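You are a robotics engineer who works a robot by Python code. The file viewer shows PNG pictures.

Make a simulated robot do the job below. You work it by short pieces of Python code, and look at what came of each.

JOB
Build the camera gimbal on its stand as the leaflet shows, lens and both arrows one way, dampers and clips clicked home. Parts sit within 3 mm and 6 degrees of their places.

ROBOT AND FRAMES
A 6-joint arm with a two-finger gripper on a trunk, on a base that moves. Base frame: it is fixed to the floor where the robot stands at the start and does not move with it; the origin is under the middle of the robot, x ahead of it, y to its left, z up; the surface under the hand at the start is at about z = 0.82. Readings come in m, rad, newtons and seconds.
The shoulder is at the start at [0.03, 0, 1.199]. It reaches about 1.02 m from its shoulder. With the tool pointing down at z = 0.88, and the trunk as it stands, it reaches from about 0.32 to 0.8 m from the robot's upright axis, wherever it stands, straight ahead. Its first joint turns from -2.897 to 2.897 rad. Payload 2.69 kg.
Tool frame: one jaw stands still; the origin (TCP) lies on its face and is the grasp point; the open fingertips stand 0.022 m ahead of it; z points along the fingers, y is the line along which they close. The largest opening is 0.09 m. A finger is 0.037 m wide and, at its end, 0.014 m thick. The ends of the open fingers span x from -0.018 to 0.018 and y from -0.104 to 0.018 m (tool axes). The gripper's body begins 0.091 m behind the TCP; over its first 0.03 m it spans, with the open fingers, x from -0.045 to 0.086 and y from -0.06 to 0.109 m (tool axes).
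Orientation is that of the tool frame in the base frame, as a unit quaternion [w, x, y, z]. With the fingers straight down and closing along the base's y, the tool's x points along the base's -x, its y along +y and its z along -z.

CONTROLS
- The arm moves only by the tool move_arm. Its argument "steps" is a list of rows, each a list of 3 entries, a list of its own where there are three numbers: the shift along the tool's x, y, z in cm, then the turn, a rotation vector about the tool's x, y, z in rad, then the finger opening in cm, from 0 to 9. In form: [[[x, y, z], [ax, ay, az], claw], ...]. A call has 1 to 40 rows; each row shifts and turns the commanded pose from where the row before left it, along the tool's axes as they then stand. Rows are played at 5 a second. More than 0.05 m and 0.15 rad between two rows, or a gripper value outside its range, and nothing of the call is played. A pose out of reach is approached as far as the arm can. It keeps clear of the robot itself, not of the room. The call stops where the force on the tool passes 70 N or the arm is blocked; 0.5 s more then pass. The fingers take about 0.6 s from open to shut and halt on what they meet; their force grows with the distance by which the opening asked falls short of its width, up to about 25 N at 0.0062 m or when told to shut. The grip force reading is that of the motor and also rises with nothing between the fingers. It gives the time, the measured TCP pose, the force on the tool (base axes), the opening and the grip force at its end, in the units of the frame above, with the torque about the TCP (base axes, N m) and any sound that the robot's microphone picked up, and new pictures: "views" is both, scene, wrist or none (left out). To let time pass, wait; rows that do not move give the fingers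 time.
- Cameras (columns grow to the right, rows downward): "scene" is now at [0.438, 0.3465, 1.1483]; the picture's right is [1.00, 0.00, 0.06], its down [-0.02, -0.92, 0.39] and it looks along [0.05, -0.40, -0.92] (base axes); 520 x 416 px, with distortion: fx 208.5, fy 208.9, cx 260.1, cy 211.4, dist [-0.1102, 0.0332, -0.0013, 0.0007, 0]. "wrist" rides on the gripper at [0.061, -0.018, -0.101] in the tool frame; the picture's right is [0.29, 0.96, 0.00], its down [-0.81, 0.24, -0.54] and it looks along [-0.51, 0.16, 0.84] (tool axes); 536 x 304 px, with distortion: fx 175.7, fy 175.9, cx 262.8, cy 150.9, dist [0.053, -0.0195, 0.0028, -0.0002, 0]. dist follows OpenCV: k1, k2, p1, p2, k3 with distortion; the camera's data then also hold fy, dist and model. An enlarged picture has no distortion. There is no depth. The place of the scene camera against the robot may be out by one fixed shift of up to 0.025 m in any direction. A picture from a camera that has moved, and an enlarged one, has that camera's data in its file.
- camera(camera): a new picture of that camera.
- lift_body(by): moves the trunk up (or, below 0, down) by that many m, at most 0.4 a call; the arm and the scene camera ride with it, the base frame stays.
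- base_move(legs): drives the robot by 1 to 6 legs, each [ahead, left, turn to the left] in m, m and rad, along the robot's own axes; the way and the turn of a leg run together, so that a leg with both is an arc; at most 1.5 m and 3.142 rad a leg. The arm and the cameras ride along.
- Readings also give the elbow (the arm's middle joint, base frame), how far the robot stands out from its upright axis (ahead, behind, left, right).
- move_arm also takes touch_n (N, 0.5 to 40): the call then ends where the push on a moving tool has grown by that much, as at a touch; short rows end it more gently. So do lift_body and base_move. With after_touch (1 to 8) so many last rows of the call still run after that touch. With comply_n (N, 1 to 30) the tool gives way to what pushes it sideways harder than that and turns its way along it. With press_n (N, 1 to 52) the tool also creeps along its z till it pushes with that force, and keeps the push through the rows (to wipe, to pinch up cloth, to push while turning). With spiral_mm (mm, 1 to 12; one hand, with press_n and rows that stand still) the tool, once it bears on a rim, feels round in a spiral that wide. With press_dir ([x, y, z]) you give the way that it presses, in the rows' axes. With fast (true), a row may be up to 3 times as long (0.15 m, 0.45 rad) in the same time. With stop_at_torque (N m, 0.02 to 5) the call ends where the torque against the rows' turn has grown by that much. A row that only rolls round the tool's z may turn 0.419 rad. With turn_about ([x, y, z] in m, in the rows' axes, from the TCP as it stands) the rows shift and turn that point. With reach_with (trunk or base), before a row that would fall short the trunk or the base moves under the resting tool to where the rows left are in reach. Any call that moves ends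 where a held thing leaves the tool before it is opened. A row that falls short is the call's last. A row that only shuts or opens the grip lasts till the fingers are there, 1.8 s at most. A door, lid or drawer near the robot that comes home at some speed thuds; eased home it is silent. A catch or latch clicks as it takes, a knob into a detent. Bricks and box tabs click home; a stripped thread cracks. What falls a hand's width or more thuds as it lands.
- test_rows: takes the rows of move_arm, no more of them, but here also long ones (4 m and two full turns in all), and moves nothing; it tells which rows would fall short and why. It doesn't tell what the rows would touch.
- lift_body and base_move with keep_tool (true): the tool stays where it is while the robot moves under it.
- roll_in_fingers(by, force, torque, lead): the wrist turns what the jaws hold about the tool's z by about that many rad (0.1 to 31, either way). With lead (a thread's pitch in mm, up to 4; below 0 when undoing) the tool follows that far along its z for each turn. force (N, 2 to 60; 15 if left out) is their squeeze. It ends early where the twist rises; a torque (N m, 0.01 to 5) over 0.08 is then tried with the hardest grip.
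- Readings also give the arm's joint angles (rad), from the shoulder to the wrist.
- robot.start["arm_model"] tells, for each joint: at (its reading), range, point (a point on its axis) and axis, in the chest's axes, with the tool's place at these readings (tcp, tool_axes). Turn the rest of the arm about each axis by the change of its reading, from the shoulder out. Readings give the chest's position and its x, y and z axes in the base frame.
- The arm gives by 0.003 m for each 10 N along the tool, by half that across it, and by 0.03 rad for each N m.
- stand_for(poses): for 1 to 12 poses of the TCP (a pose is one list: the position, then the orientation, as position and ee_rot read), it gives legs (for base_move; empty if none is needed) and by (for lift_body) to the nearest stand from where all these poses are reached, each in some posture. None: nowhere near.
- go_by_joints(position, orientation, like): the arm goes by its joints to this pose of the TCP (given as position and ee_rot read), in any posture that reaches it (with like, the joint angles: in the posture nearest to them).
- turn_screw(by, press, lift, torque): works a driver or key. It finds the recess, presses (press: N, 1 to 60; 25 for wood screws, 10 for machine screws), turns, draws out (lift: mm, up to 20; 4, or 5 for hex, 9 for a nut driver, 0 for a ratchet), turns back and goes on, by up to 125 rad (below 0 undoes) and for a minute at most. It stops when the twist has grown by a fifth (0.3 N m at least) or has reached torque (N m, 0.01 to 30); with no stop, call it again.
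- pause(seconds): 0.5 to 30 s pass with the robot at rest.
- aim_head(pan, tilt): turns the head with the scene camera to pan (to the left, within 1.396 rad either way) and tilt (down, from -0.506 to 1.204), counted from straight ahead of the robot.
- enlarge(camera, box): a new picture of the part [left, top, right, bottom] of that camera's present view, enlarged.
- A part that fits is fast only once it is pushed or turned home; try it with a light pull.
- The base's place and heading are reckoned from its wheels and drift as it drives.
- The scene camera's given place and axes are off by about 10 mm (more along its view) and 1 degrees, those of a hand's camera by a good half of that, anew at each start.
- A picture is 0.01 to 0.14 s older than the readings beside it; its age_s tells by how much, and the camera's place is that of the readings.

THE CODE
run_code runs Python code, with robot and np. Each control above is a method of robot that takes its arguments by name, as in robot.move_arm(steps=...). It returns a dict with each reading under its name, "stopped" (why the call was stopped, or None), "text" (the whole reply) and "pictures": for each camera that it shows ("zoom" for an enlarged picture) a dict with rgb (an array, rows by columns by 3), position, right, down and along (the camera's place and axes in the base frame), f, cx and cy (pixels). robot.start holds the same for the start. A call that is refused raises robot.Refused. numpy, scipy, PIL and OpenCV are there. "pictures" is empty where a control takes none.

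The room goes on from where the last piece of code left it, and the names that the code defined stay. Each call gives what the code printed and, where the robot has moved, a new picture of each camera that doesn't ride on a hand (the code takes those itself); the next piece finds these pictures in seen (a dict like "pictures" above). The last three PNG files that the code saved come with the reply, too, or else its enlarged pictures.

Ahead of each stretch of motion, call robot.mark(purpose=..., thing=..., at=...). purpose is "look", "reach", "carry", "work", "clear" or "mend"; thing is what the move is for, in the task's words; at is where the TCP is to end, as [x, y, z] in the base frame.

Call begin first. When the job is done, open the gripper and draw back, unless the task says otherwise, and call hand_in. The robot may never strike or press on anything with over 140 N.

Request:
begin()

```text
The code runs in /workdir/runs/start0.
time: 0.0
position: [0.4299, 0.285, 1.114]
ee_rot: [-0.001, 0.0, 1.0, 0.0]
force: [0.2, 0.9, 0.0]
torque: [-0.01, -0.03, 0.02]
gripper_width: 0.0901
grip_force: 0.1
joint angles: [-0.62, 0.351, 0.0, 1.922, 0.0, 0.867, 0.62]
elbow: [0.1735, 0.1011, 1.5659]
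trunk travel left (down, up): [-0.267, 0.273]
robot x, y, heading: [-0.0008, 0.0057, 0.0]
stands out: [0.493, 0.27, 0.402, 0.27]
chest position: [0.0027, 0.0005, 1.1984]
chest axes: [[1.0, 0.0, -0.0023], [0.0, 1.0, -0.0013], [0.0023, 0.0013, 1.0]]
head pan, tilt: [-0.059, 0.405]
at 0 s; pictures: scene
```

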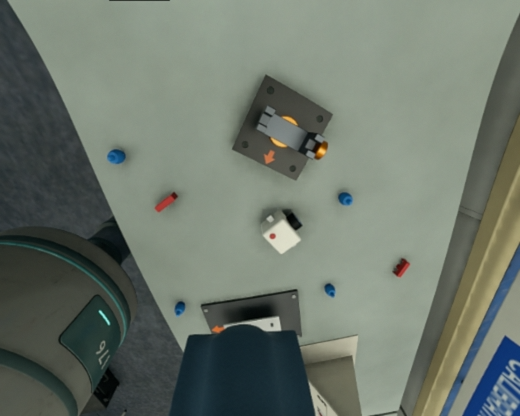

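```python
from PIL import Image
print({k:v for k,v in robot.start.items() if k not in ('pictures',)})
for k,v in robot.start['pictures'].items():
    print(k,{a:b for a,b in v.items() if a!='rgb'})
r=robot.camera(camera='wrist'); print(r['text'])
for k,v in r['pictures'].items():
    print(k,{a:b for a,b in v.items() if a!='rgb'})
Image.fromarray(r['pictures']['wrist']['rgb']).resize((1072,608),Image.LANCZOS).save('w.png')
r=robot.camera(camera='scene'); print(r['text'])
Image.fromarray(r['pictures']['scene']['rgb']).resize((1040,832),Image.LANCZOS).save('s.png')
```

```text
{'stopped': None, 'text': 'time: 0.0\nposition: [0.4299, 0.285, 1.114]\nee_rot: [-0.001, 0.0, 1.0, 0.0]\nforce: [0.2, 0.9, 0.0]\ntorque: [-0.01, -0.03, 0.02]\ngripper_width: 0.0901\ngrip_force: 0.1\njoint angles: [-0.62, 0.351, 0.0, 1.922, 0.0, 0.867, 0.62]\nelbow: [0.1735, 0.1011, 1.5659]\ntrunk travel left (down, up): [-0.267, 0.273]\nrobot x, y, heading: [-0.0008, 0.0057, 0.0]\nstands out: [0.493, 0.27, 0.402, 0.27]\nchest position: [0.0027, 0.0005, 1.1984]\nchest axes: [[1.0, 0.0, -0.0023], [0.0, 1.0, -0.0013], [0.0023, 0.0013, 1.0]]\nhead pan, tilt: [-0.059, 0.405]', 'time': 0.0, 'position': [0.4299, 0.285, 1.114], 'ee_rot': [-0.001, 0.0, 1.0, 0.0], 'force': [0.2, 0.9, 0.0], 'torque': [-0.01, -0.03, 0.02], 'gripper_width': 0.0901, 'grip_force': 0.1, 'joint angles': [-0.62, 0.351, 0.0, 1.922, 0.0, 0.867, 0.62], 'elbow': [0.1735, 0.1011, 1.5659], 'trunk travel left (down, up)': [-0.267, 0.273], 'robot x, y, heading': [-0.0008, 0.0057, 0.0], 'stands out': [0.493, 0.27, 0.402, 0.27], 'chest position': [0.0027, 0.0005, 1.1984], 'chest axes': [[1.0, 0.0, -0.0023], [0.0, 1.0, -0.0013], [0.0023, 0.0013, 1.0]], 'head pan, tilt': [-0.059, 0.405], 'arm_model': {'at': [-0.61924, 0.35081, 0.0, 1.92161, -0.0007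, 0.86795, 0.61959], 'range': [[-2.86234, 2.86234], [-1.46608, 2.05949], [0.0, 0.0], [0.03491, 2.56563], [-2.86234, 2.86234], [-2.00713, 2.00713], [-3.00197, 3.00197]], 'point': [[0.0277, -0.0014, -0.1724], [0.0273, -0.0016, 0.0007], [0.0611, 0.0225, 0.1151], [0.1702, 0.1004, 0.3685], [0.2656, 0.1684, 0.3217], [0.4243, 0.2814, 0.1579], [0.4246, 0.2815, 0.0879]], 'axis': [[0.0023, 0.0013, -1.0], [-0.5804, 0.8144, -0.0002], [0.0, 0.0, 0.0], [-0.5804, 0.8144, -0.0002], [0.6235, 0.4441, -0.6434], [-0.5807, 0.8141, -0.0008], [0.0036, 0.0016, -1.0]], 'slides': [False, False, False, False, False, False, False], 'tcp': [0.4252, 0.2818, -0.0801], 'tool_axes': [[-1.0, -0.0001, -0.0036], [-0.0001, 1.0, 0.0016], [0.0036, 0.0016, -1.0]]}}
scene {'position': array([0.438 , 0.3465, 1.1483]), 'right': array([9.983e-01, 1.000e-04, 5.820e-02]), 'down': array([-0.0229, -0.9186,  0.3944]), 'along': array([ 0.0535, -0.3951, -0.9171]), 'f': 208.5, 'cx': 260.1, 'cy': 211.4, 'fy': 208.9, 'dist': array([-0.1102,  0.0332, -0.0013,  0.0007,  0.    ]), 'model': 'radial', 'age_s': 0.038}
wrist {'position': array([0.37  , 0.2667, 1.2149]), 'right': array([-0.2897,  0.9572, -0.0012]), 'down': array([0.8091, 0.2455, 0.534 ]), 'along': array([ 0.5114,  0.1537, -0.8454]), 'f': 175.7, 'cx': 262.8, 'cy': 150.9, 'fy': 175.9, 'dist': array([ 0.053 , -0.0195,  0.0028, -0.0002,  0.    ]), 'model': 'radial', 'age_s': 0.038}
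taken
wrist {'position': array([0.37  , 0.2667, 1.2149]), 'right': array([-0.2897,  0.9572, -0.0012]), 'down': array([0.8091, 0.2455, 0.534 ]), 'along': array([ 0.5114,  0.1537, -0.8454]), 'f': 175.7, 'cx': 262.8, 'cy': 150.9, 'fy': 175.9, 'dist': array([ 0.053 , -0.0195,  0.0028, -0.0002,  0.    ]), 'model': 'radial', 'age_s': 0.038}
taken
at 0 s; pictures: w.png, s.png
```

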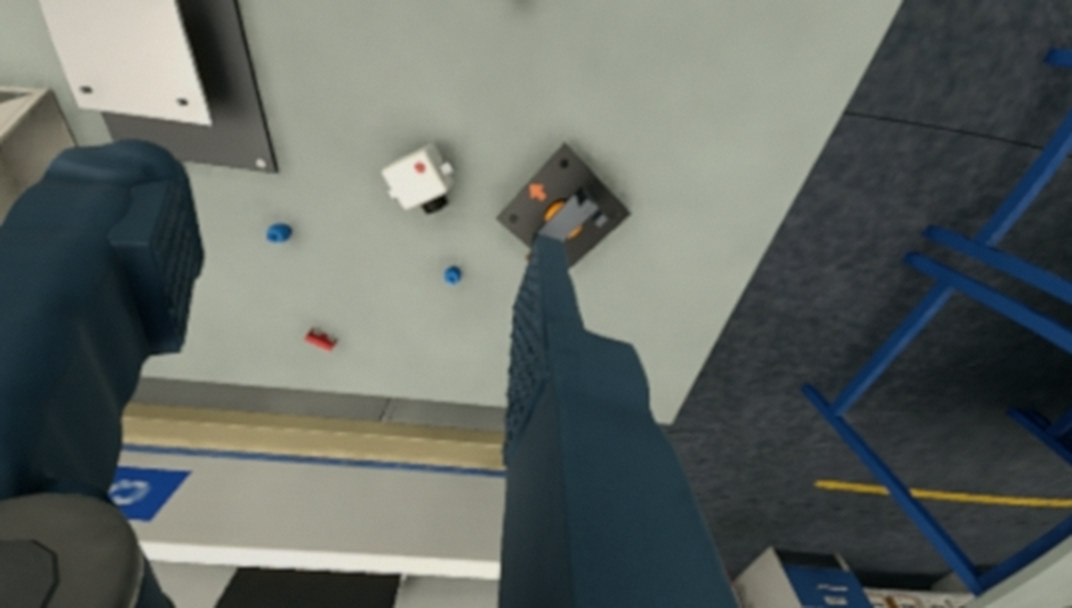

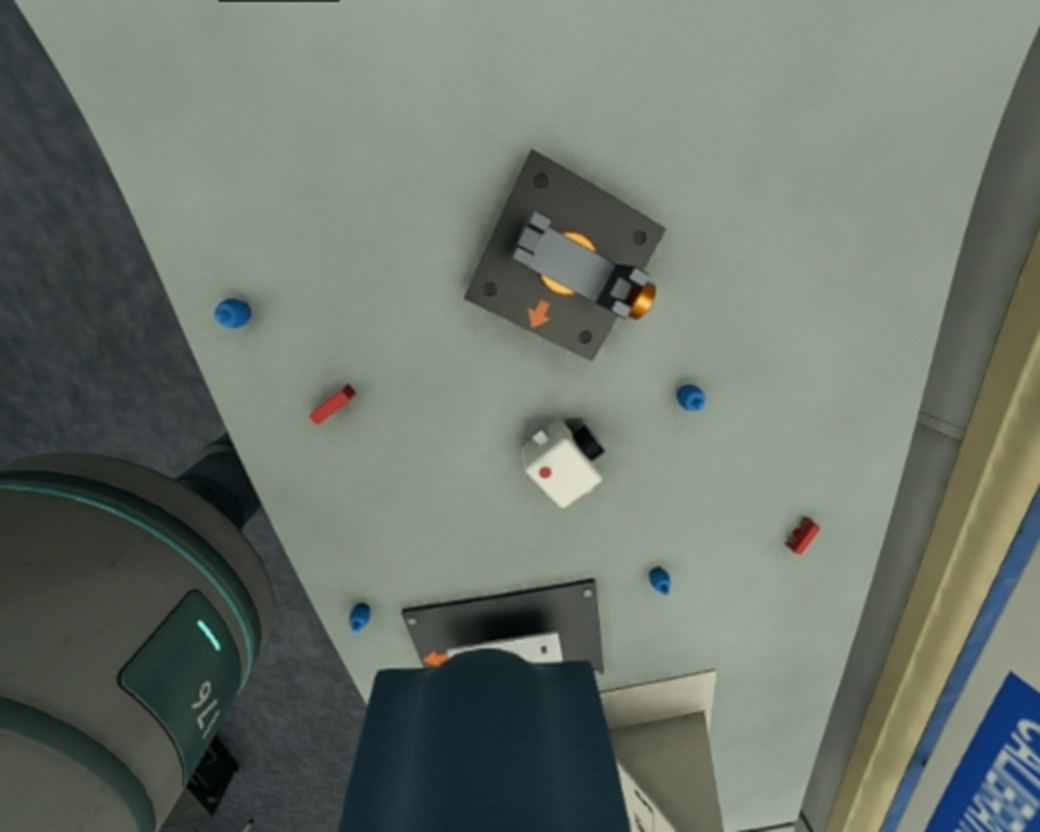

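```python
def zoom(cam,box,name=None):
    r=robot.enlarge(camera=cam,box=box)
    p=r['pictures']['zoom']
    if name: Image.fromarray(p['rgb']).save(name)
    return p
z1=zoom('scene',[225,65,345,185],'z1.png')
print({a:b for a,b in z1.items() if a!='rgb'}, z1['rgb'].shape)
z2=zoom('scene',[240,190,330,270],'z2.png')
z3=zoom('scene',[170,270,380,416],'z3.png')
```

```text
{'position': array([0.438 , 0.3465, 1.1483]), 'right': array([9.983e-01, 1.000e-04, 5.820e-02]), 'down': array([-0.0229, -0.9186,  0.3944]), 'along': array([ 0.0535, -0.3951, -0.9171]), 'f': 674.2, 'cx': 173.7, 'cy': 502.5, 'age_s': 0.038} (417, 520, 3)
at 0 s; pictures: z1.png, z2.png, z3.png
```

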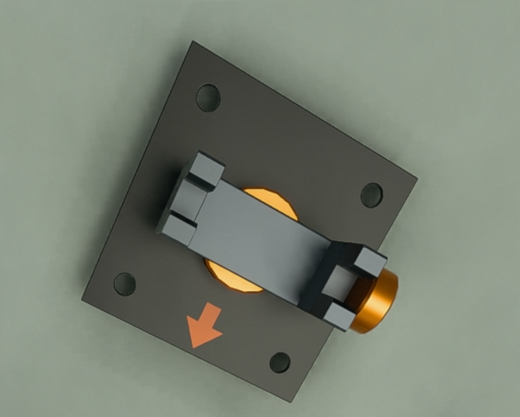

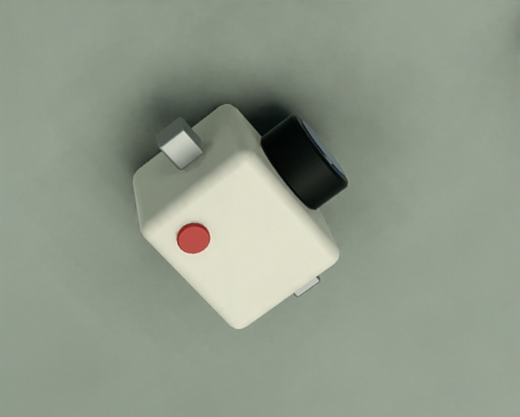

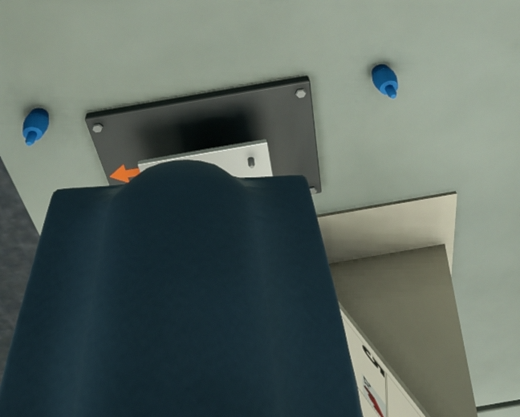

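```python
z1=zoom('wrist',[0,0,150,100],'z1.png')
z2=zoom('scene',[100,140,190,220],'z2.png')
z3=zoom('scene',[380,245,425,290],'z3.png')
```

```text
at 0 s; pictures: z1.png, z2.png, z3.png
```

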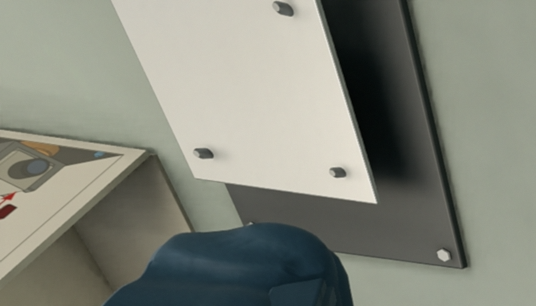

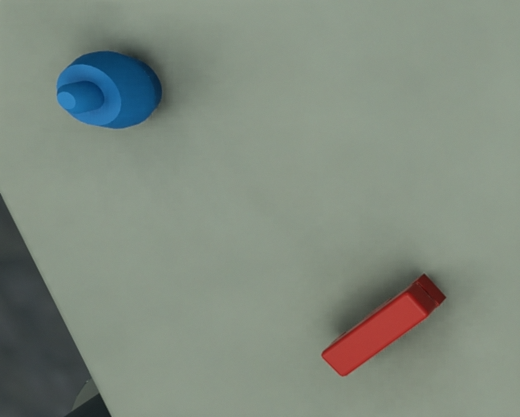

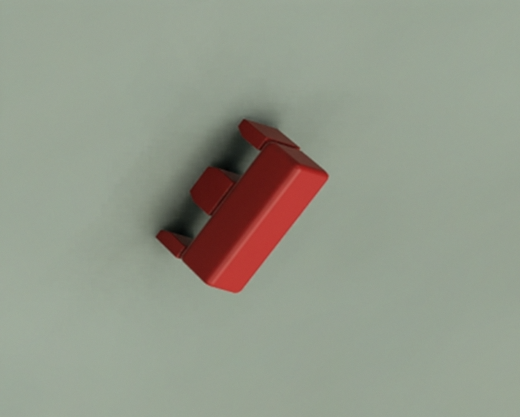

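```python
import cv2
from scipy.spatial.transform import Rotation as Rot
np.set_printoptions(precision=4,suppress=True)
def ray(p,u,v):
    if 'dist' in p and p.get('dist') is not None:
        K=np.array([[p['f'],0,p['cx']],[0,p.get('fy',p['f']),p['cy']],[0,0,1.]])
        x,y=cv2.undistortPointsIter(np.array([[[u,v]]],float),K,np.array(p['dist'],float),None,None,(3,100,1e-9))[0,0]
    else:
        x=(u-p['cx'])/p['f']; y=(v-p['cy'])/p['f']
    d=np.array(p['right'])*x+np.array(p['down'])*y+np.array(p['along'])
    return np.array(p['position'],float),d/np.linalg.norm(d)
def onz(p,u,v,z):
    o,d=ray(p,u,v); return o+d*(z-o[2])/d[2]
def proj(p,X):
    X=np.array(X,float)-p['position']
    x=X@p['right']/(X@p['along']); y=X@p['down']/(X@p['along'])
    if 'dist' in p and p.get('dist') is not None:
        k1,k2,p1,p2,k3=p['dist']; r2=x*x+y*y; k=1+k1*r2+k2*r2*r2+k3*r2**3
        x,y=x*k+2*p1*x*y+p2*(r2+2*x*x), y*k+p1*(r2+2*y*y)+2*p2*x*y
    return np.stack([p['cx']+p['f']*x,p['cy']+p.get('fy',p['f'])*y],-1)
def tri(rays):
    A=np.zeros((3,3));b=np.zeros(3)
    for o,d in rays:
        M=np.eye(3)-np.outer(d,d);A+=M;b+=M@o
    X=np.linalg.solve(A,b)
    return X,[np.linalg.norm(np.cross(X-o,d)) for o,d in rays]
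S0=robot.camera(camera='scene')['pictures']['scene']; W0=robot.camera(camera='wrist')['pictures']['wrist']
for n,(u,v) in dict(d1=(117,156),d2=(345,198),d3=(329,289),d4=(180,307),c1=(166,202),c2=(401,267),cam=(281,230),plate=(283,127),st1=(202,305),st2=(297,290),lf=(357,336)).items():
    print(n,onz(S0,u,v,0.825))
for n,a,b in [('d2',(345.5,199),(226.5,137)),('d3',(330,290),(139.5,116.5)),('c2',(401.5,267.5),(160.5,169.5)),('btn',(272.5,236),(210,84)),('st2',(297,290),(138,86)),('pin',(272,325),(91,51))]:
    print(n,tri([ray(S0,*a),ray(W0,*b)]))
```

```text
d1 [0.2369 0.3047 0.825 ]
d2 [0.6029 0.2285 0.825 ]
d3 [0.6041 0.0234 0.825 ]
d4 [ 0.2846 -0.0116  0.825 ]
c1 [0.3013 0.2278 0.825 ]
c2 [0.759  0.0699 0.825 ]
cam [0.494  0.1704 0.825 ]
plate [0.4906 0.3412 0.825 ]
st1 [ 0.3328 -0.0066  0.825 ]
st2 [0.5342 0.0263 0.825 ]
lf [ 0.707  -0.1487  0.825 ]
d2 (array([0.582 , 0.24  , 0.8556]), [np.float64(0.005812633717957566), np.float64(0.005812633717957527)])
d3 (array([0.5842, 0.057 , 0.8581]), [np.float64(0.004779333567318536), np.float64(0.004779333567318476)])
c2 (array([0.7228, 0.0976, 0.8559]), [np.float64(0.005017872955678516), np.float64(0.005017872955678738)])
btn (array([0.468 , 0.193 , 0.8797]), [np.float64(0.0045576740651030526), np.float64(0.0045576740651032885)])
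st2 (array([0.5226, 0.053 , 0.8488]), [np.float64(0.00452790197261564), np.float64(0.00452790197261576)])
pin (array([0.4705, 0.0122, 0.8919]), [np.float64(0.004692113036348399), np.float64(0.004692113036348552)])
at 0 s; pictures: none, as the robot has not moved
```

```python
import time, pickle
def Rq(q): return Rot.from_quat([q[1],q[2],q[3],q[0]]).as_matrix()
def qR(R):
    q=Rot.from_matrix(R).as_quat(); return [q[3],q[0],q[1],q[2]]
last=robot.start
VIEWS={}
def zat(cam,u,v,mag=6):
    W,H=(520,416) if cam=='scene' else (536,304)
    w,h=W/mag,H/mag
    l=min(max(u-w/2,0),W-w); t=min(max(v-h/2,0),H-h)
    return zoom(cam,[int(round(l)),int(round(t)),int(round(l+w)),int(round(t+h))])
def keep(name,p,cam):
    p=dict(p); p['cam']=cam; p['tcp']=np.array(last['position']); p['R']=Rq(last['ee_rot']); p['head']=last['head pan, tilt']; p['t']=last['time']
    VIEWS[name]=p; return p
t=time.time()
for n,(u,v,m) in dict(d1=(117,156,6),d2=(345,198,6),d3=(329,289,6),d4=(180,307,6),c1=(166,202,6),c2=(401,267,6),cam=(281,230,6),plate=(283,127,3.6),yoke=(293,133,6),stand=(252,310,4)).items():
    keep('s0_'+n,zat('scene',u,v,m),'scene')
for n,(u,v,m) in dict(d2=(226,137,6),d3=(139,116,6),c2=(160,169,6),cam=(210,89,6),plate=(282,103,4),stand=(80,45,3.2),fing=(275,160,2.5),fing2=(60,125,2.5)).items():
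    keep('w0_'+n,zat('wrist',u,v,m),'wrist')
keep('s0',S0,'scene');keep('w0',W0,'wrist')
print(time.time()-t)
def show(names,fn='m.png',cols=2,sc=1):
    ims=[Image.fromarray(VIEWS[n]['rgb']) if isinstance(n,str) else Image.fromarray(n) for n in names]
    ims=[i.resize((int(i.width*sc),int(i.height*sc)),Image.BICUBIC) for i in ims]
    w=max(i.width for i in ims);h=max(i.height for i in ims);cols=min(cols,len(ims))
    M=Image.new('RGB',(w*cols,h*((len(ims)+cols-1)//cols)))
    for k,i in enumerate(ims): M.paste(i,((k%cols)*w,(k//cols)*h))
    M.save(fn)
show(['s0_d1','s0_d2','s0_d3','s0_d4'],'a.png')
show(['w0_d2','w0_c2','w0_cam','w0_plate','w0_fing','w0_fing2'],'b.png')
show(['s0_yoke'],'c.png',sc=2)
```

```text
9.43406057357788
at 0 s; pictures: a.png, b.png, c.png
```

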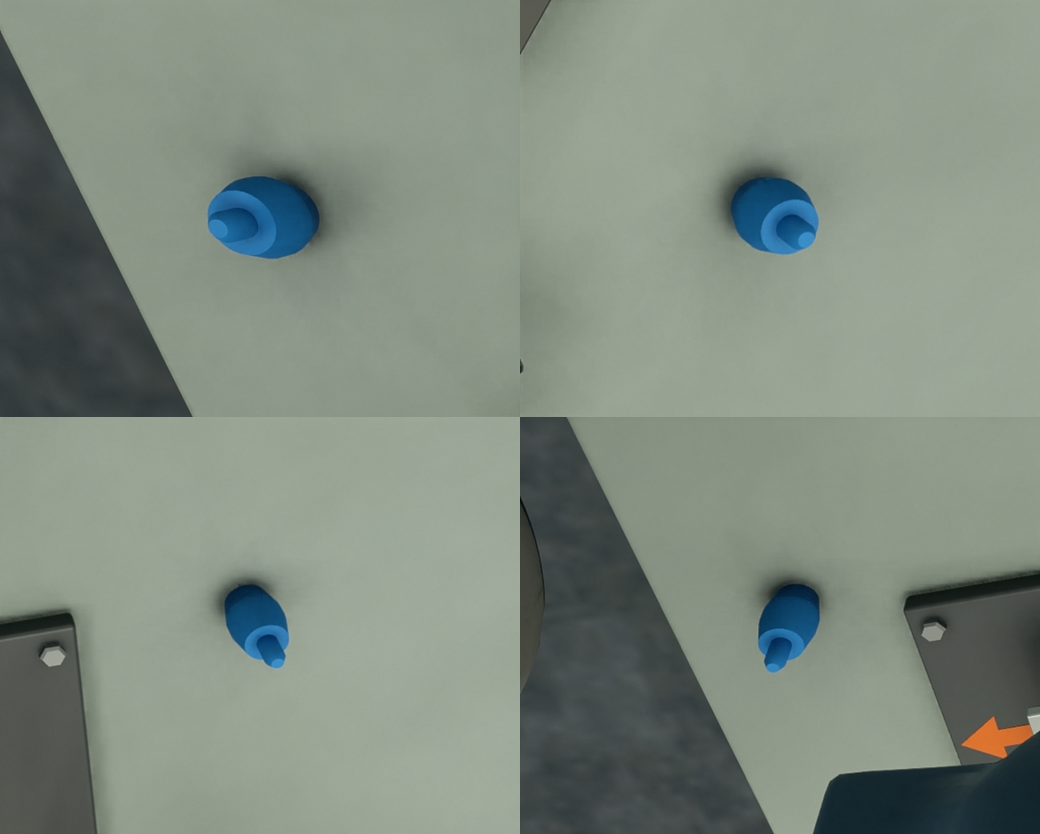

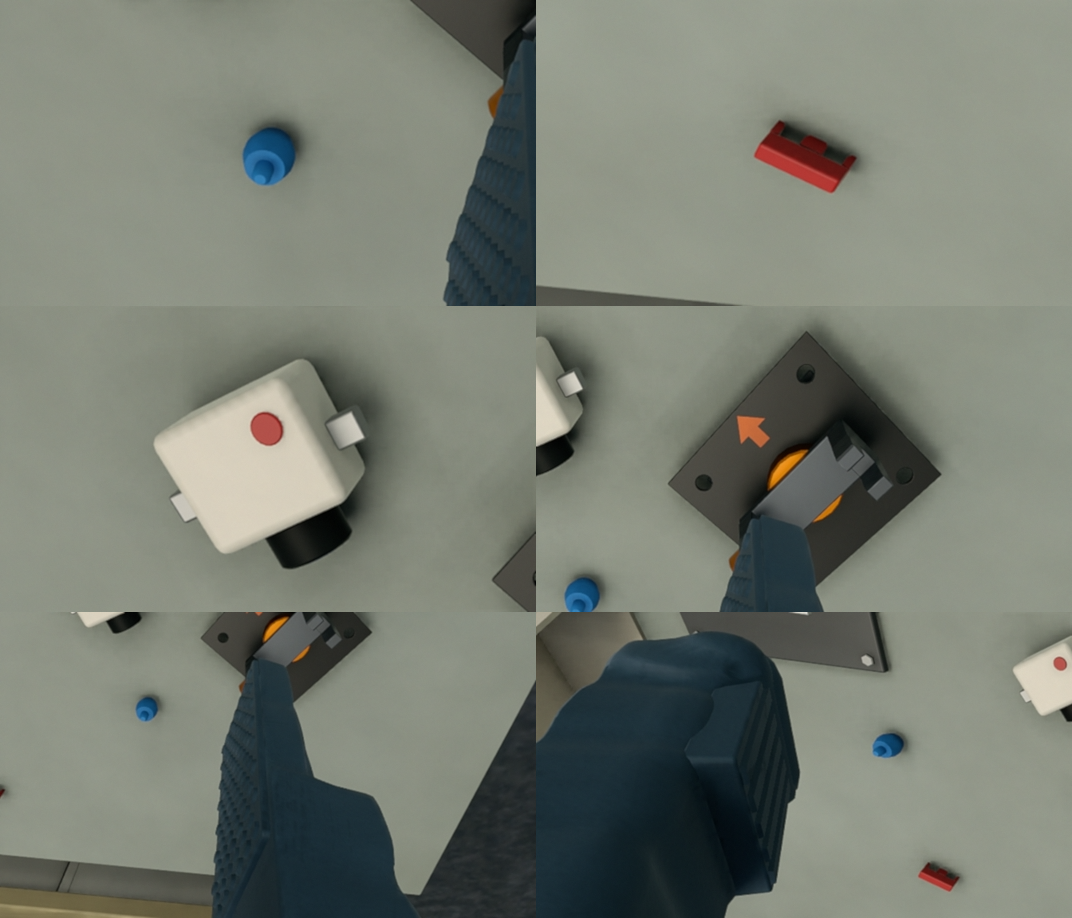

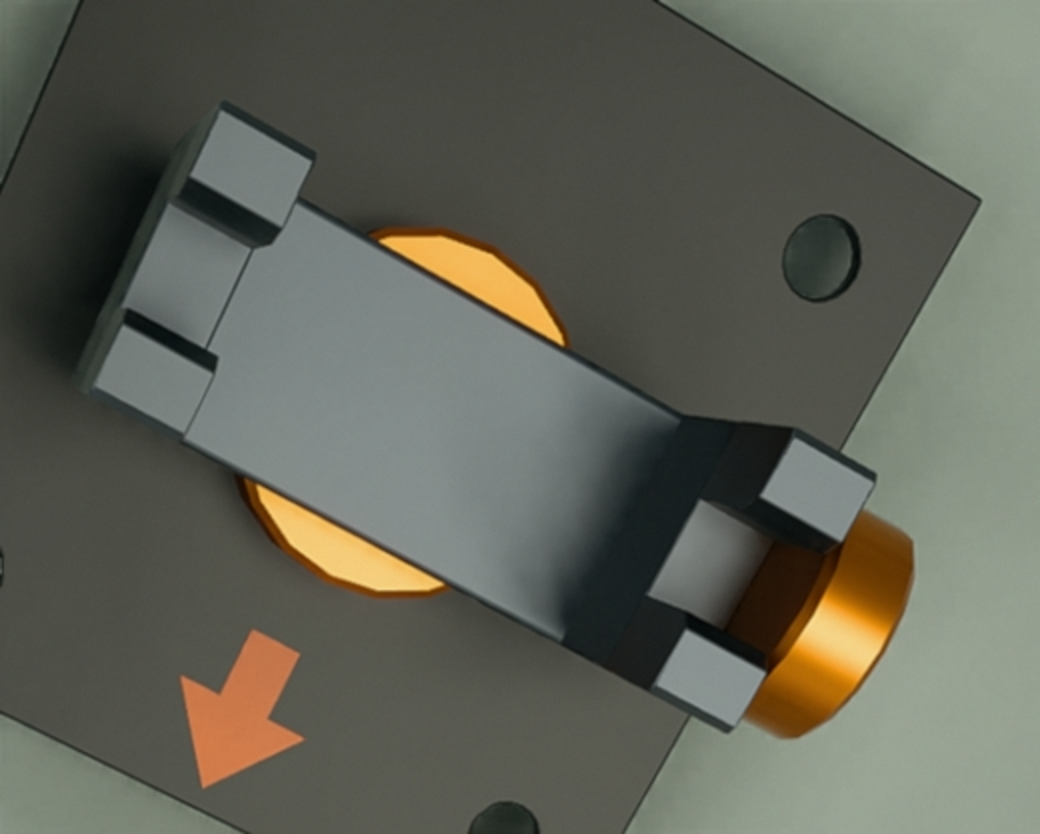

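```python
print(onz(W0,25,45,0.825), onz(W0,38,72,0.825), onz(S0,300,346,0.83), onz(S0,357,336,0.83))
def Rdown(yaw):  # yaw (deg) of tool y from base +y, about base z
    return Rot.from_euler('z',yaw,degrees=True).as_matrix()@np.diag([-1.,1,-1])
for n,p in dict(d1=(0.25,0.305,0.85),d4=(0.295,0.0,0.85),c2=(0.75,0.08,0.85),c1=(0.31,0.23,0.85)).items():
    print(n,robot.stand_for(poses=[list(p)+qR(Rdown(0))])['text'])
print(robot.stand_for(poses=[[*p]+qR(Rdown(0)) for p in [(0.25,0.305,0.85),(0.295,0.0,0.85),(0.295,0.0,0.95),(0.75,0.08,0.85),(0.75,0.08,0.95),(0.45,0,1.1)]])['text'])
```

```text
[ 0.5089 -0.156   0.825 ] [ 0.5562 -0.1459  0.825 ] [ 0.5569 -0.1611  0.83  ] [ 0.7029 -0.1411  0.83  ]
d1 legs: []
by: 0.0
d4 legs: []
by: 0.1
c2 legs: [[0.15, 0.15, 0.0], [0.0, 0.0, 0.262]]
by: 0.1
c1 legs: []
by: 0.0
legs: [[0.225, -0.3, 0.0], [0.0, 0.0, 0.262]]
by: 0.1
at 0 s; pictures: scene
```

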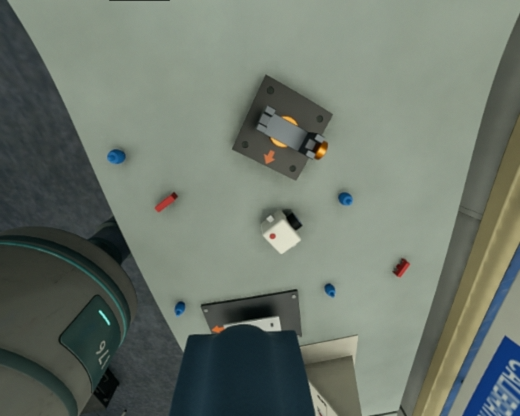

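```python
CMD={'p':np.array(last['position']),'R':Rq(last['ee_rot']),'g':9.0}
def rows_from(poses,p0=None,R0=None):
    p=CMD['p'] if p0 is None else p0; R=CMD['R'] if R0 is None else R0; rows=[]
    for (q,Q,g) in poses:
        rows.append([[float(a) for a in R.T@(np.array(q)-p)*100],[float(a) for a in Rot.from_matrix(R.T@Q).as_rotvec()],float(g)])
        p,R=np.array(q,float),Q
    return rows
for p in [(0.295,0.0,0.85),(0.31,0,0.85),(0.33,0,0.85),(0.295,0,0.95),(0.75,0.08,0.85),(0.73,0.08,0.85),(0.71,0.08,0.85),(0.74,0.08,0.95),(0.45,0,1.1),(0.25,0.305,0.85)]:
    print(p,robot.test_rows(steps=rows_from([(p,Rdown(0),5)]))['text'])
```

```text
(0.295, 0.0, 0.85) would fall short: row 1 (row 1: joint 3 at its end (1 is at the shoulder); short by 0.069 m and 0.0 rad; the last pose is in reach with the trunk moved by 0.05 m; with reach_with the robot looks for a place from which the rows are in reach)
(0.31, 0, 0.85) every row is in reach
(0.33, 0, 0.85) every row is in reach
(0.295, 0, 0.95) would fall short: row 1 (row 1: joint 3 at its end (1 is at the shoulder); short by 0.074 m and 0.0 rad; the last pose is in reach with the trunk moved by -0.15 m; with reach_with the robot looks for a place from which the rows are in reach)
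(0.75, 0.08, 0.85) every row is in reach
(0.73, 0.08, 0.85) every row is in reach
(0.71, 0.08, 0.85) every row is in reach
(0.74, 0.08, 0.95) every row is in reach
(0.45, 0, 1.1) every row is in reach
(0.25, 0.305, 0.85) every row is in reach
at 0 s; pictures: scene
```

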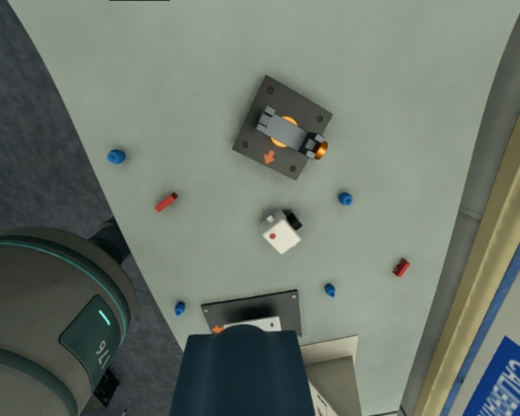

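```python
from scipy.interpolate import PchipInterpolator
def pose(): return np.array(last['position']),Rq(last['ee_rot'])
def smooth_path(pts,rad=0.03):
    pts=[np.array(p,float) for p in pts]; out=[pts[0]]
    for i in range(1,len(pts)-1):
        a,b,c=pts[i-1],pts[i],pts[i+1]
        la,lc=np.linalg.norm(a-b),np.linalg.norm(c-b)
        r=min(rad,la*0.5,lc*0.5)
        A=b+(a-b)/la*r; C=b+(c-b)/lc*r
        for t in np.linspace(0,1,11): out.append((1-t)**2*A+2*t*(1-t)*b+t*t*C)
    out.append(pts[-1]); P=np.array(out)
    s=np.r_[0,np.cumsum(np.linalg.norm(np.diff(P,axis=0),axis=1)+1e-12)]
    return P,s
def plan(pts,R1=None,g1=None,v=0.035,w=0.13,rad=0.03,rot=(0,1),grip=(0,1),nmin=2):
    R0=CMD['R']; R1=R0 if R1 is None else R1; g0=CMD['g']; g1=g0 if g1 is None else g1
    P,s=smooth_path([CMD['p']]+list(pts),rad); L=s[-1]
    rv=Rot.from_matrix(R0.T@R1).as_rotvec()
    for n in range(nmin,200):
        t=np.arange(1,n+1)/n; a=min(0.5,2.5/n)
        u=np.where(t<a,t*t/(2*a),np.where(t>1-a,1-a-(1-t)**2/(2*a),t-a/2))/(1-a)
        poses=[]
        for k in u:
            q=np.array([np.interp(k*L,s,P[:,j]) for j in range(3)])
            fr=np.clip((k-rot[0])/(rot[1]-rot[0]),0,1); fg=np.clip((k-grip[0])/(grip[1]-grip[0]),0,1)
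            poses.append((q,R0@Rot.from_rotvec(rv*fr).as_matrix(),round(g0+(g1-g0)*fg,2)))
        rows=rows_from(poses)
        if max(np.linalg.norm(r[0]) for r in rows)<=v*100 and max(np.linalg.norm(r[1]) for r in rows)<=w: return poses
LOG=[]
def brief(r):
    p,R=np.array(r['position']),Rq(r['ee_rot'])
    e=Rot.from_matrix(R@CMD['R'].T).as_rotvec()
    extra=[l for l in r['text'].split('\n') if not l.startswith(('time','position','ee_rot','force:','torque','gripper_width','grip_force','joint angles','elbow','trunk travel','robot x','stands out','chest','head pan'))]
    print('t',r['time'],'p',p,'err mm',(p-CMD['p'])*1000,'rot err deg',np.degrees(e).round(2),'F',r['force'],'T',r['torque'],'w',r['gripper_width'],'gf',r['grip_force'],'stopped',r['stopped'],extra)
def play(poses,**kw):
    global last
    rows=rows_from(poses)
    assert len(rows)<=40,len(rows)
    r=robot.move_arm(steps=rows,**kw); last=r; LOG.append(r['text'])
    CMD['g']=rows[-1][2]
    if r['stopped'] or any(k in kw for k in ('press_n','comply_n')):
        CMD['p']=np.array(r['position']); CMD['R']=poses[-1][1]
    else: CMD['p'],CMD['R']=np.array(poses[-1][0]),poses[-1][1]
    brief(r); return r
def test(poses): print(len(poses),robot.test_rows(steps=rows_from(poses))['text'])
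tgt=[0.44,0.0,1.05]
ps=plan([tgt],Rdown(-25)); test(ps)
robot.mark(purpose='look',thing='leaflet and stand',at=tgt)
r=play(ps,views='both'); print(r['text'])
for k,v in r['pictures'].items(): print(k,{a:b for a,b in v.items() if a!='rgb'})
S1=keep('s1',r['pictures']['scene'],'scene');W1=keep('w1',r['pictures']['wrist'],'wrist')
show(['w1'],'a.png',sc=2)
```

```text
11 every row is in reach
t 3.5 p [ 0.4388 -0.0016  1.0525] err mm [-1.2 -1.6  2.5] rot err deg [-0.09  0.14  0.29] F [0.5, -0.4, -0.7] T [-0.02, 0.02, 0.0] w 0.0901 gf 0.1 stopped None ["joints allow a turn about the tool's z of: [2.443, -3.316]"]
time: 3.5
position: [0.4388, -0.0016, 1.0525]
ee_rot: [-0.001, 0.214, 0.977, -0.001]
force: [0.5, -0.4, -0.7]
torque: [-0.02, 0.02, 0.0]
gripper_width: 0.0901
grip_force: 0.1
joint angles: [0.003, 0.297, 0.0, 2.225, -0.002, 0.618, 0.429]
elbow: [0.1859, 0.0025, 1.5745]
joints allow a turn about the tool's z of: [2.443, -3.316]
trunk travel left (down, up): [-0.267, 0.273]
robot x, y, heading: [-0.0008, 0.0057, 0.0]
stands out: [0.527, 0.27, 0.27, 0.27]
chest position: [0.0033, 0.0007, 1.1977]
chest axes: [[1.0, 0.0, -0.0023], [0.0, 1.0, 0.0], [0.0023, 0.0, 1.0]]
head pan, tilt: [-0.059, 0.405]
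scene {'position': array([0.4715, 0.0515, 1.0869]), 'right': array([ 0.907 , -0.4171,  0.0586]), 'down': array([-0.4048, -0.8248,  0.3948]), 'along': array([-0.1163, -0.3818, -0.9169]), 'f': 208.5, 'cx': 260.1, 'cy': 211.4, 'fy': 208.9, 'dist': array([-0.1102,  0.0332, -0.0013,  0.0007,  0.    ]), 'model': 'radial', 'age_s': 0.033}
wrist {'position': array([0.3762, 0.0065, 1.1535]), 'right': array([ 0.1377,  0.9905, -0.0017]), 'down': array([ 0.8367, -0.1154,  0.5353]), 'along': array([ 0.53  , -0.0751, -0.8447]), 'f': 175.7, 'cx': 262.8, 'cy': 150.9, 'fy': 175.9, 'dist': array([ 0.053 , -0.0195,  0.0028, -0.0002,  0.    ]), 'model': 'radial', 'age_s': 0.032}
at 3 s; pictures: scene, a.png
```

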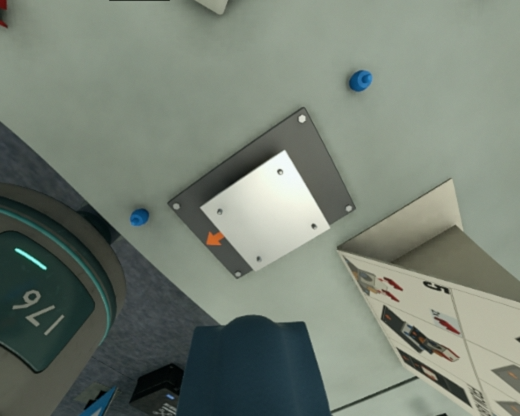

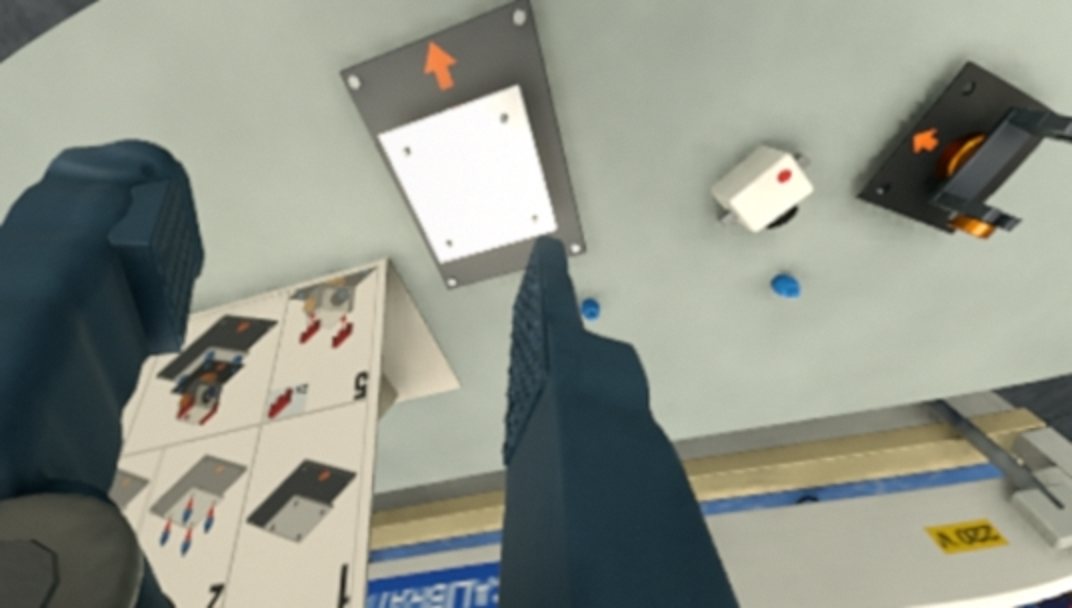

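```python
for n,a,b in [('corner',(337,249),(193.5,130)),('5',(437,287),(180.5,192.5)),('clip',(446,324),(140,202)),('basec',(451,180),(229,193)),('fin',(450,355),(105,206)),('arrow',(425,370),(121,163))]:
    print(n,tri([ray(S1,*a),ray(W1,*b)]))
A=tri([ray(S1,337,249),ray(W1,193.5,130)])[0]; B=tri([ray(S1,437,287),ray(W1,180.5,192.5)])[0]; C=tri([ray(S1,446,324),ray(W1,140,202)])[0]
for n,(u,v,m) in dict(l5=(163,165,3.6),lfin=(105,183,4),l2=(95,255,3.6),l1=(150,255,3.6)).items():
    keep('w1_'+n,zat('wrist',u,v,m),'wrist')
show([VIEWS['w1_'+n]['rgb'][::-1,::-1] for n in ('l1','l2','l5','lfin')],'a.png',sc=1.5)
for n,(u,v,m) in dict(l5=(385,285,4),lfin=(425,350,3.6)).items():
    keep('s1_'+n,zat('scene',u,v,m),'scene')
show(['s1_l5','s1_lfin'],'b.png',sc=1.5)
```

```text
corner (array([ 0.5133, -0.1549,  0.8352]), [np.float64(0.005189115033069074), np.float64(0.005189115033069056)])
5 (array([ 0.5758, -0.1597,  0.9449]), [np.float64(0.005960667222172901), np.float64(0.0059606672221730215)])
clip (array([ 0.5881, -0.2372,  0.9418]), [np.float64(0.004698759885426413), np.float64(0.004698759885426616)])
basec (array([ 0.6947, -0.125 ,  0.8359]), [np.float64(0.005316311434228446), np.float64(0.005316311434228509)])
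fin (array([ 0.5852, -0.2944,  0.9468]), [np.float64(0.006033078028604399), np.float64(0.006033078028604304)])
arrow (array([ 0.5041, -0.1844,  0.9865]), [np.float64(0.025382213018117952), np.float64(0.025382213018117723)])
at 3 s; pictures: a.png, b.png
```

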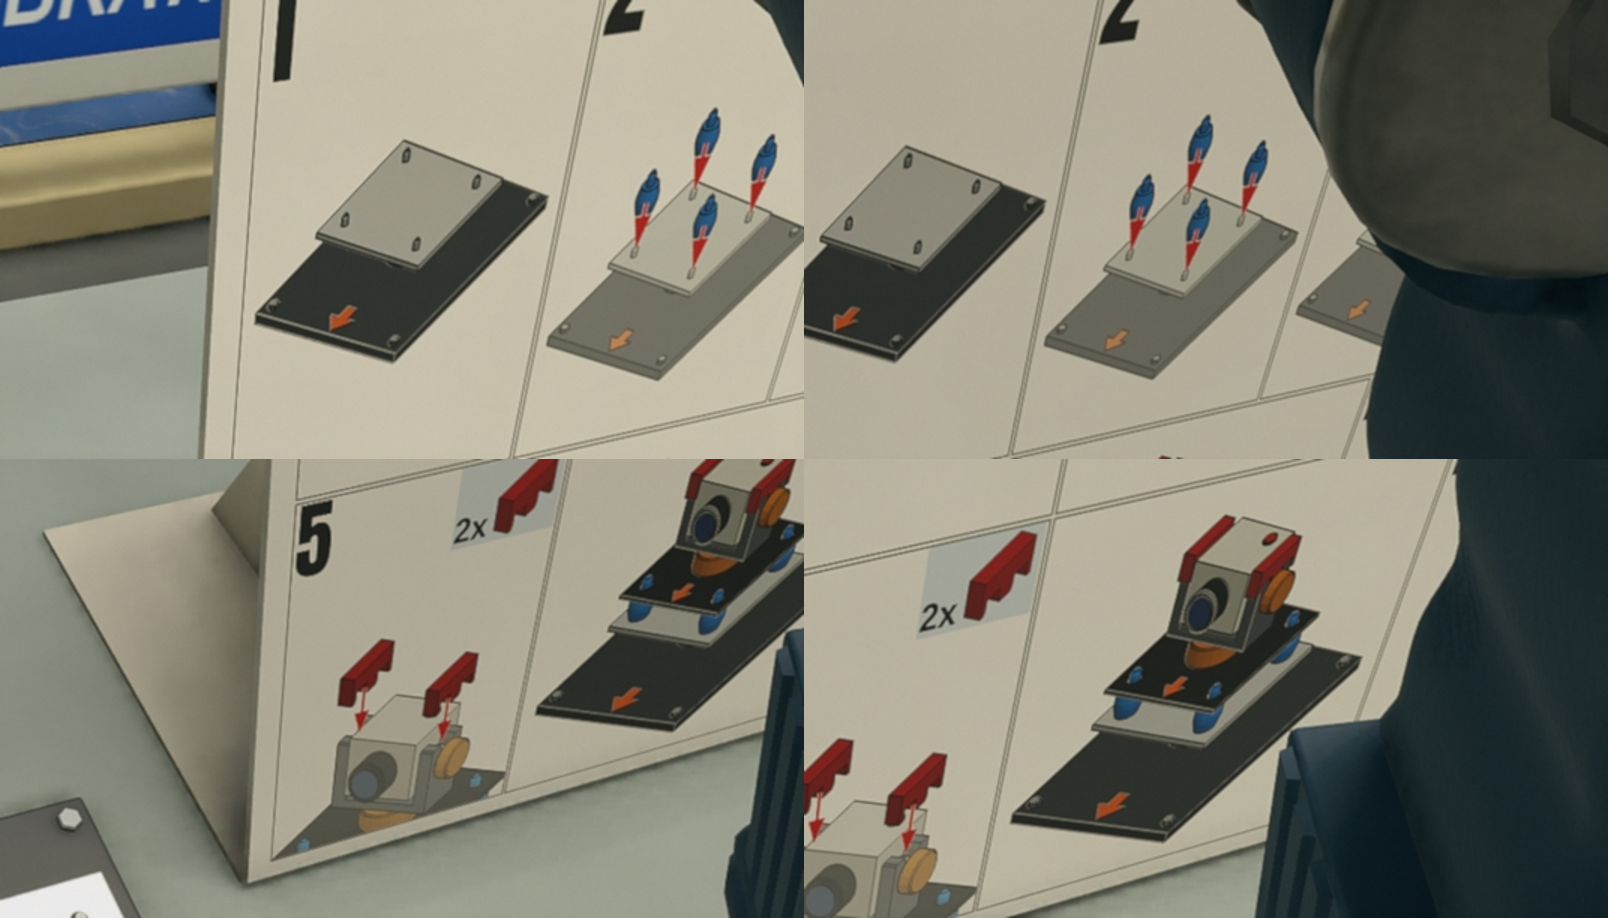

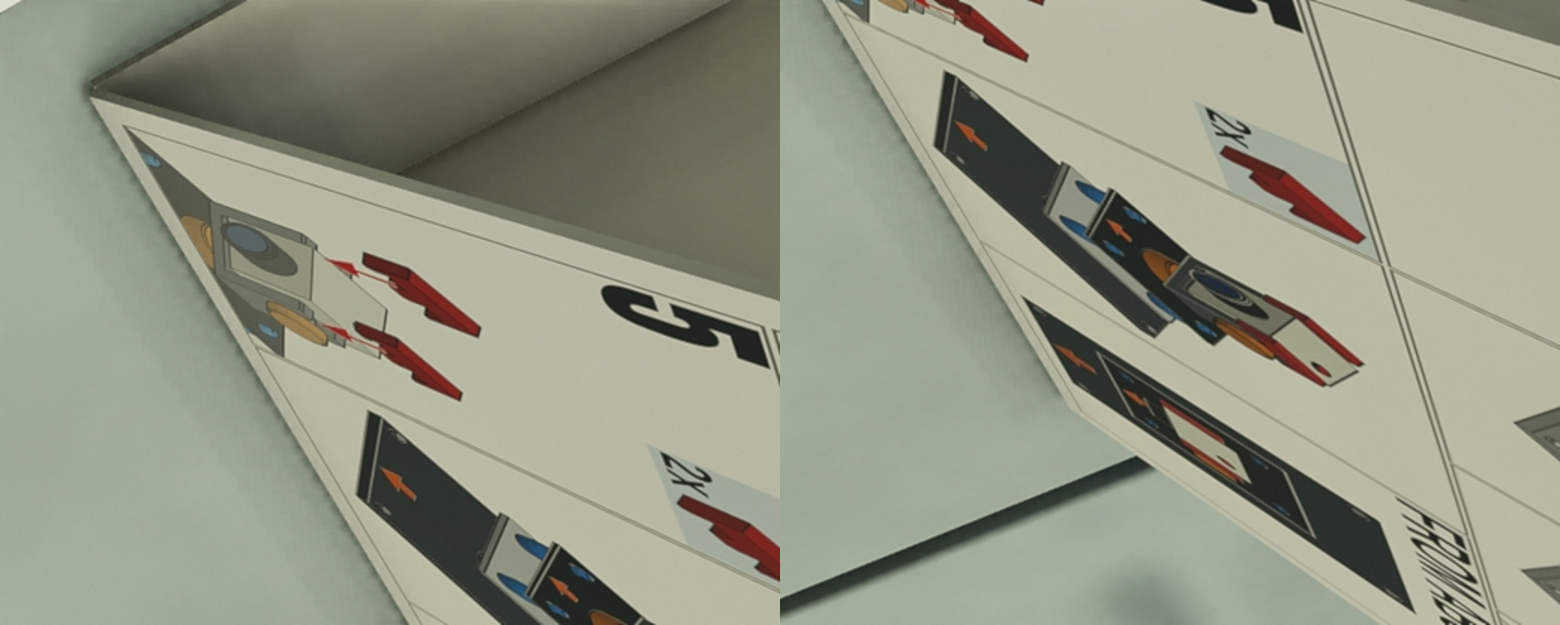

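```python
for n,(u,v,m) in dict(d3=(360,80,6),d4=(139,217,6),top=(265,210,3.0),b1=(302,122,6),b2=(345,212,6),b3=(235,258,6),b4=(195,212,6),p1=(283,165,6),cam=(212,10,6)).items():
    keep('s1_'+n,zat('scene',u,v,m),'scene')
for n,(u,v,m) in dict(d2=(393,142,6),d3=(292,140,6),cam=(381,94,6),top=(233,87,3.0),plate=(483,75,3),b3=(190,50,6),b4=(245,28,6),b2=(225,130,6),lc=(210,160,3.5)).items():
    keep('w1_'+n,zat('wrist',u,v,m),'wrist')
show(['s1_d3','s1_d4','s1_top','s1_b1','s1_b2','s1_b3','s1_b4','s1_p1','s1_cam'],'a.png',cols=3)
show(['w1_d2','w1_d3','w1_cam','w1_top','w1_plate','w1_b3','w1_b4','w1_b2','w1_lc'],'b.png',cols=3)
show(['s0_plate','s0_cam','s0_stand','w0_d3','w0_stand','s0_c1'],'c.png',cols=3)
```

```text
at 3 s; pictures: a.png, b.png, c.png
```

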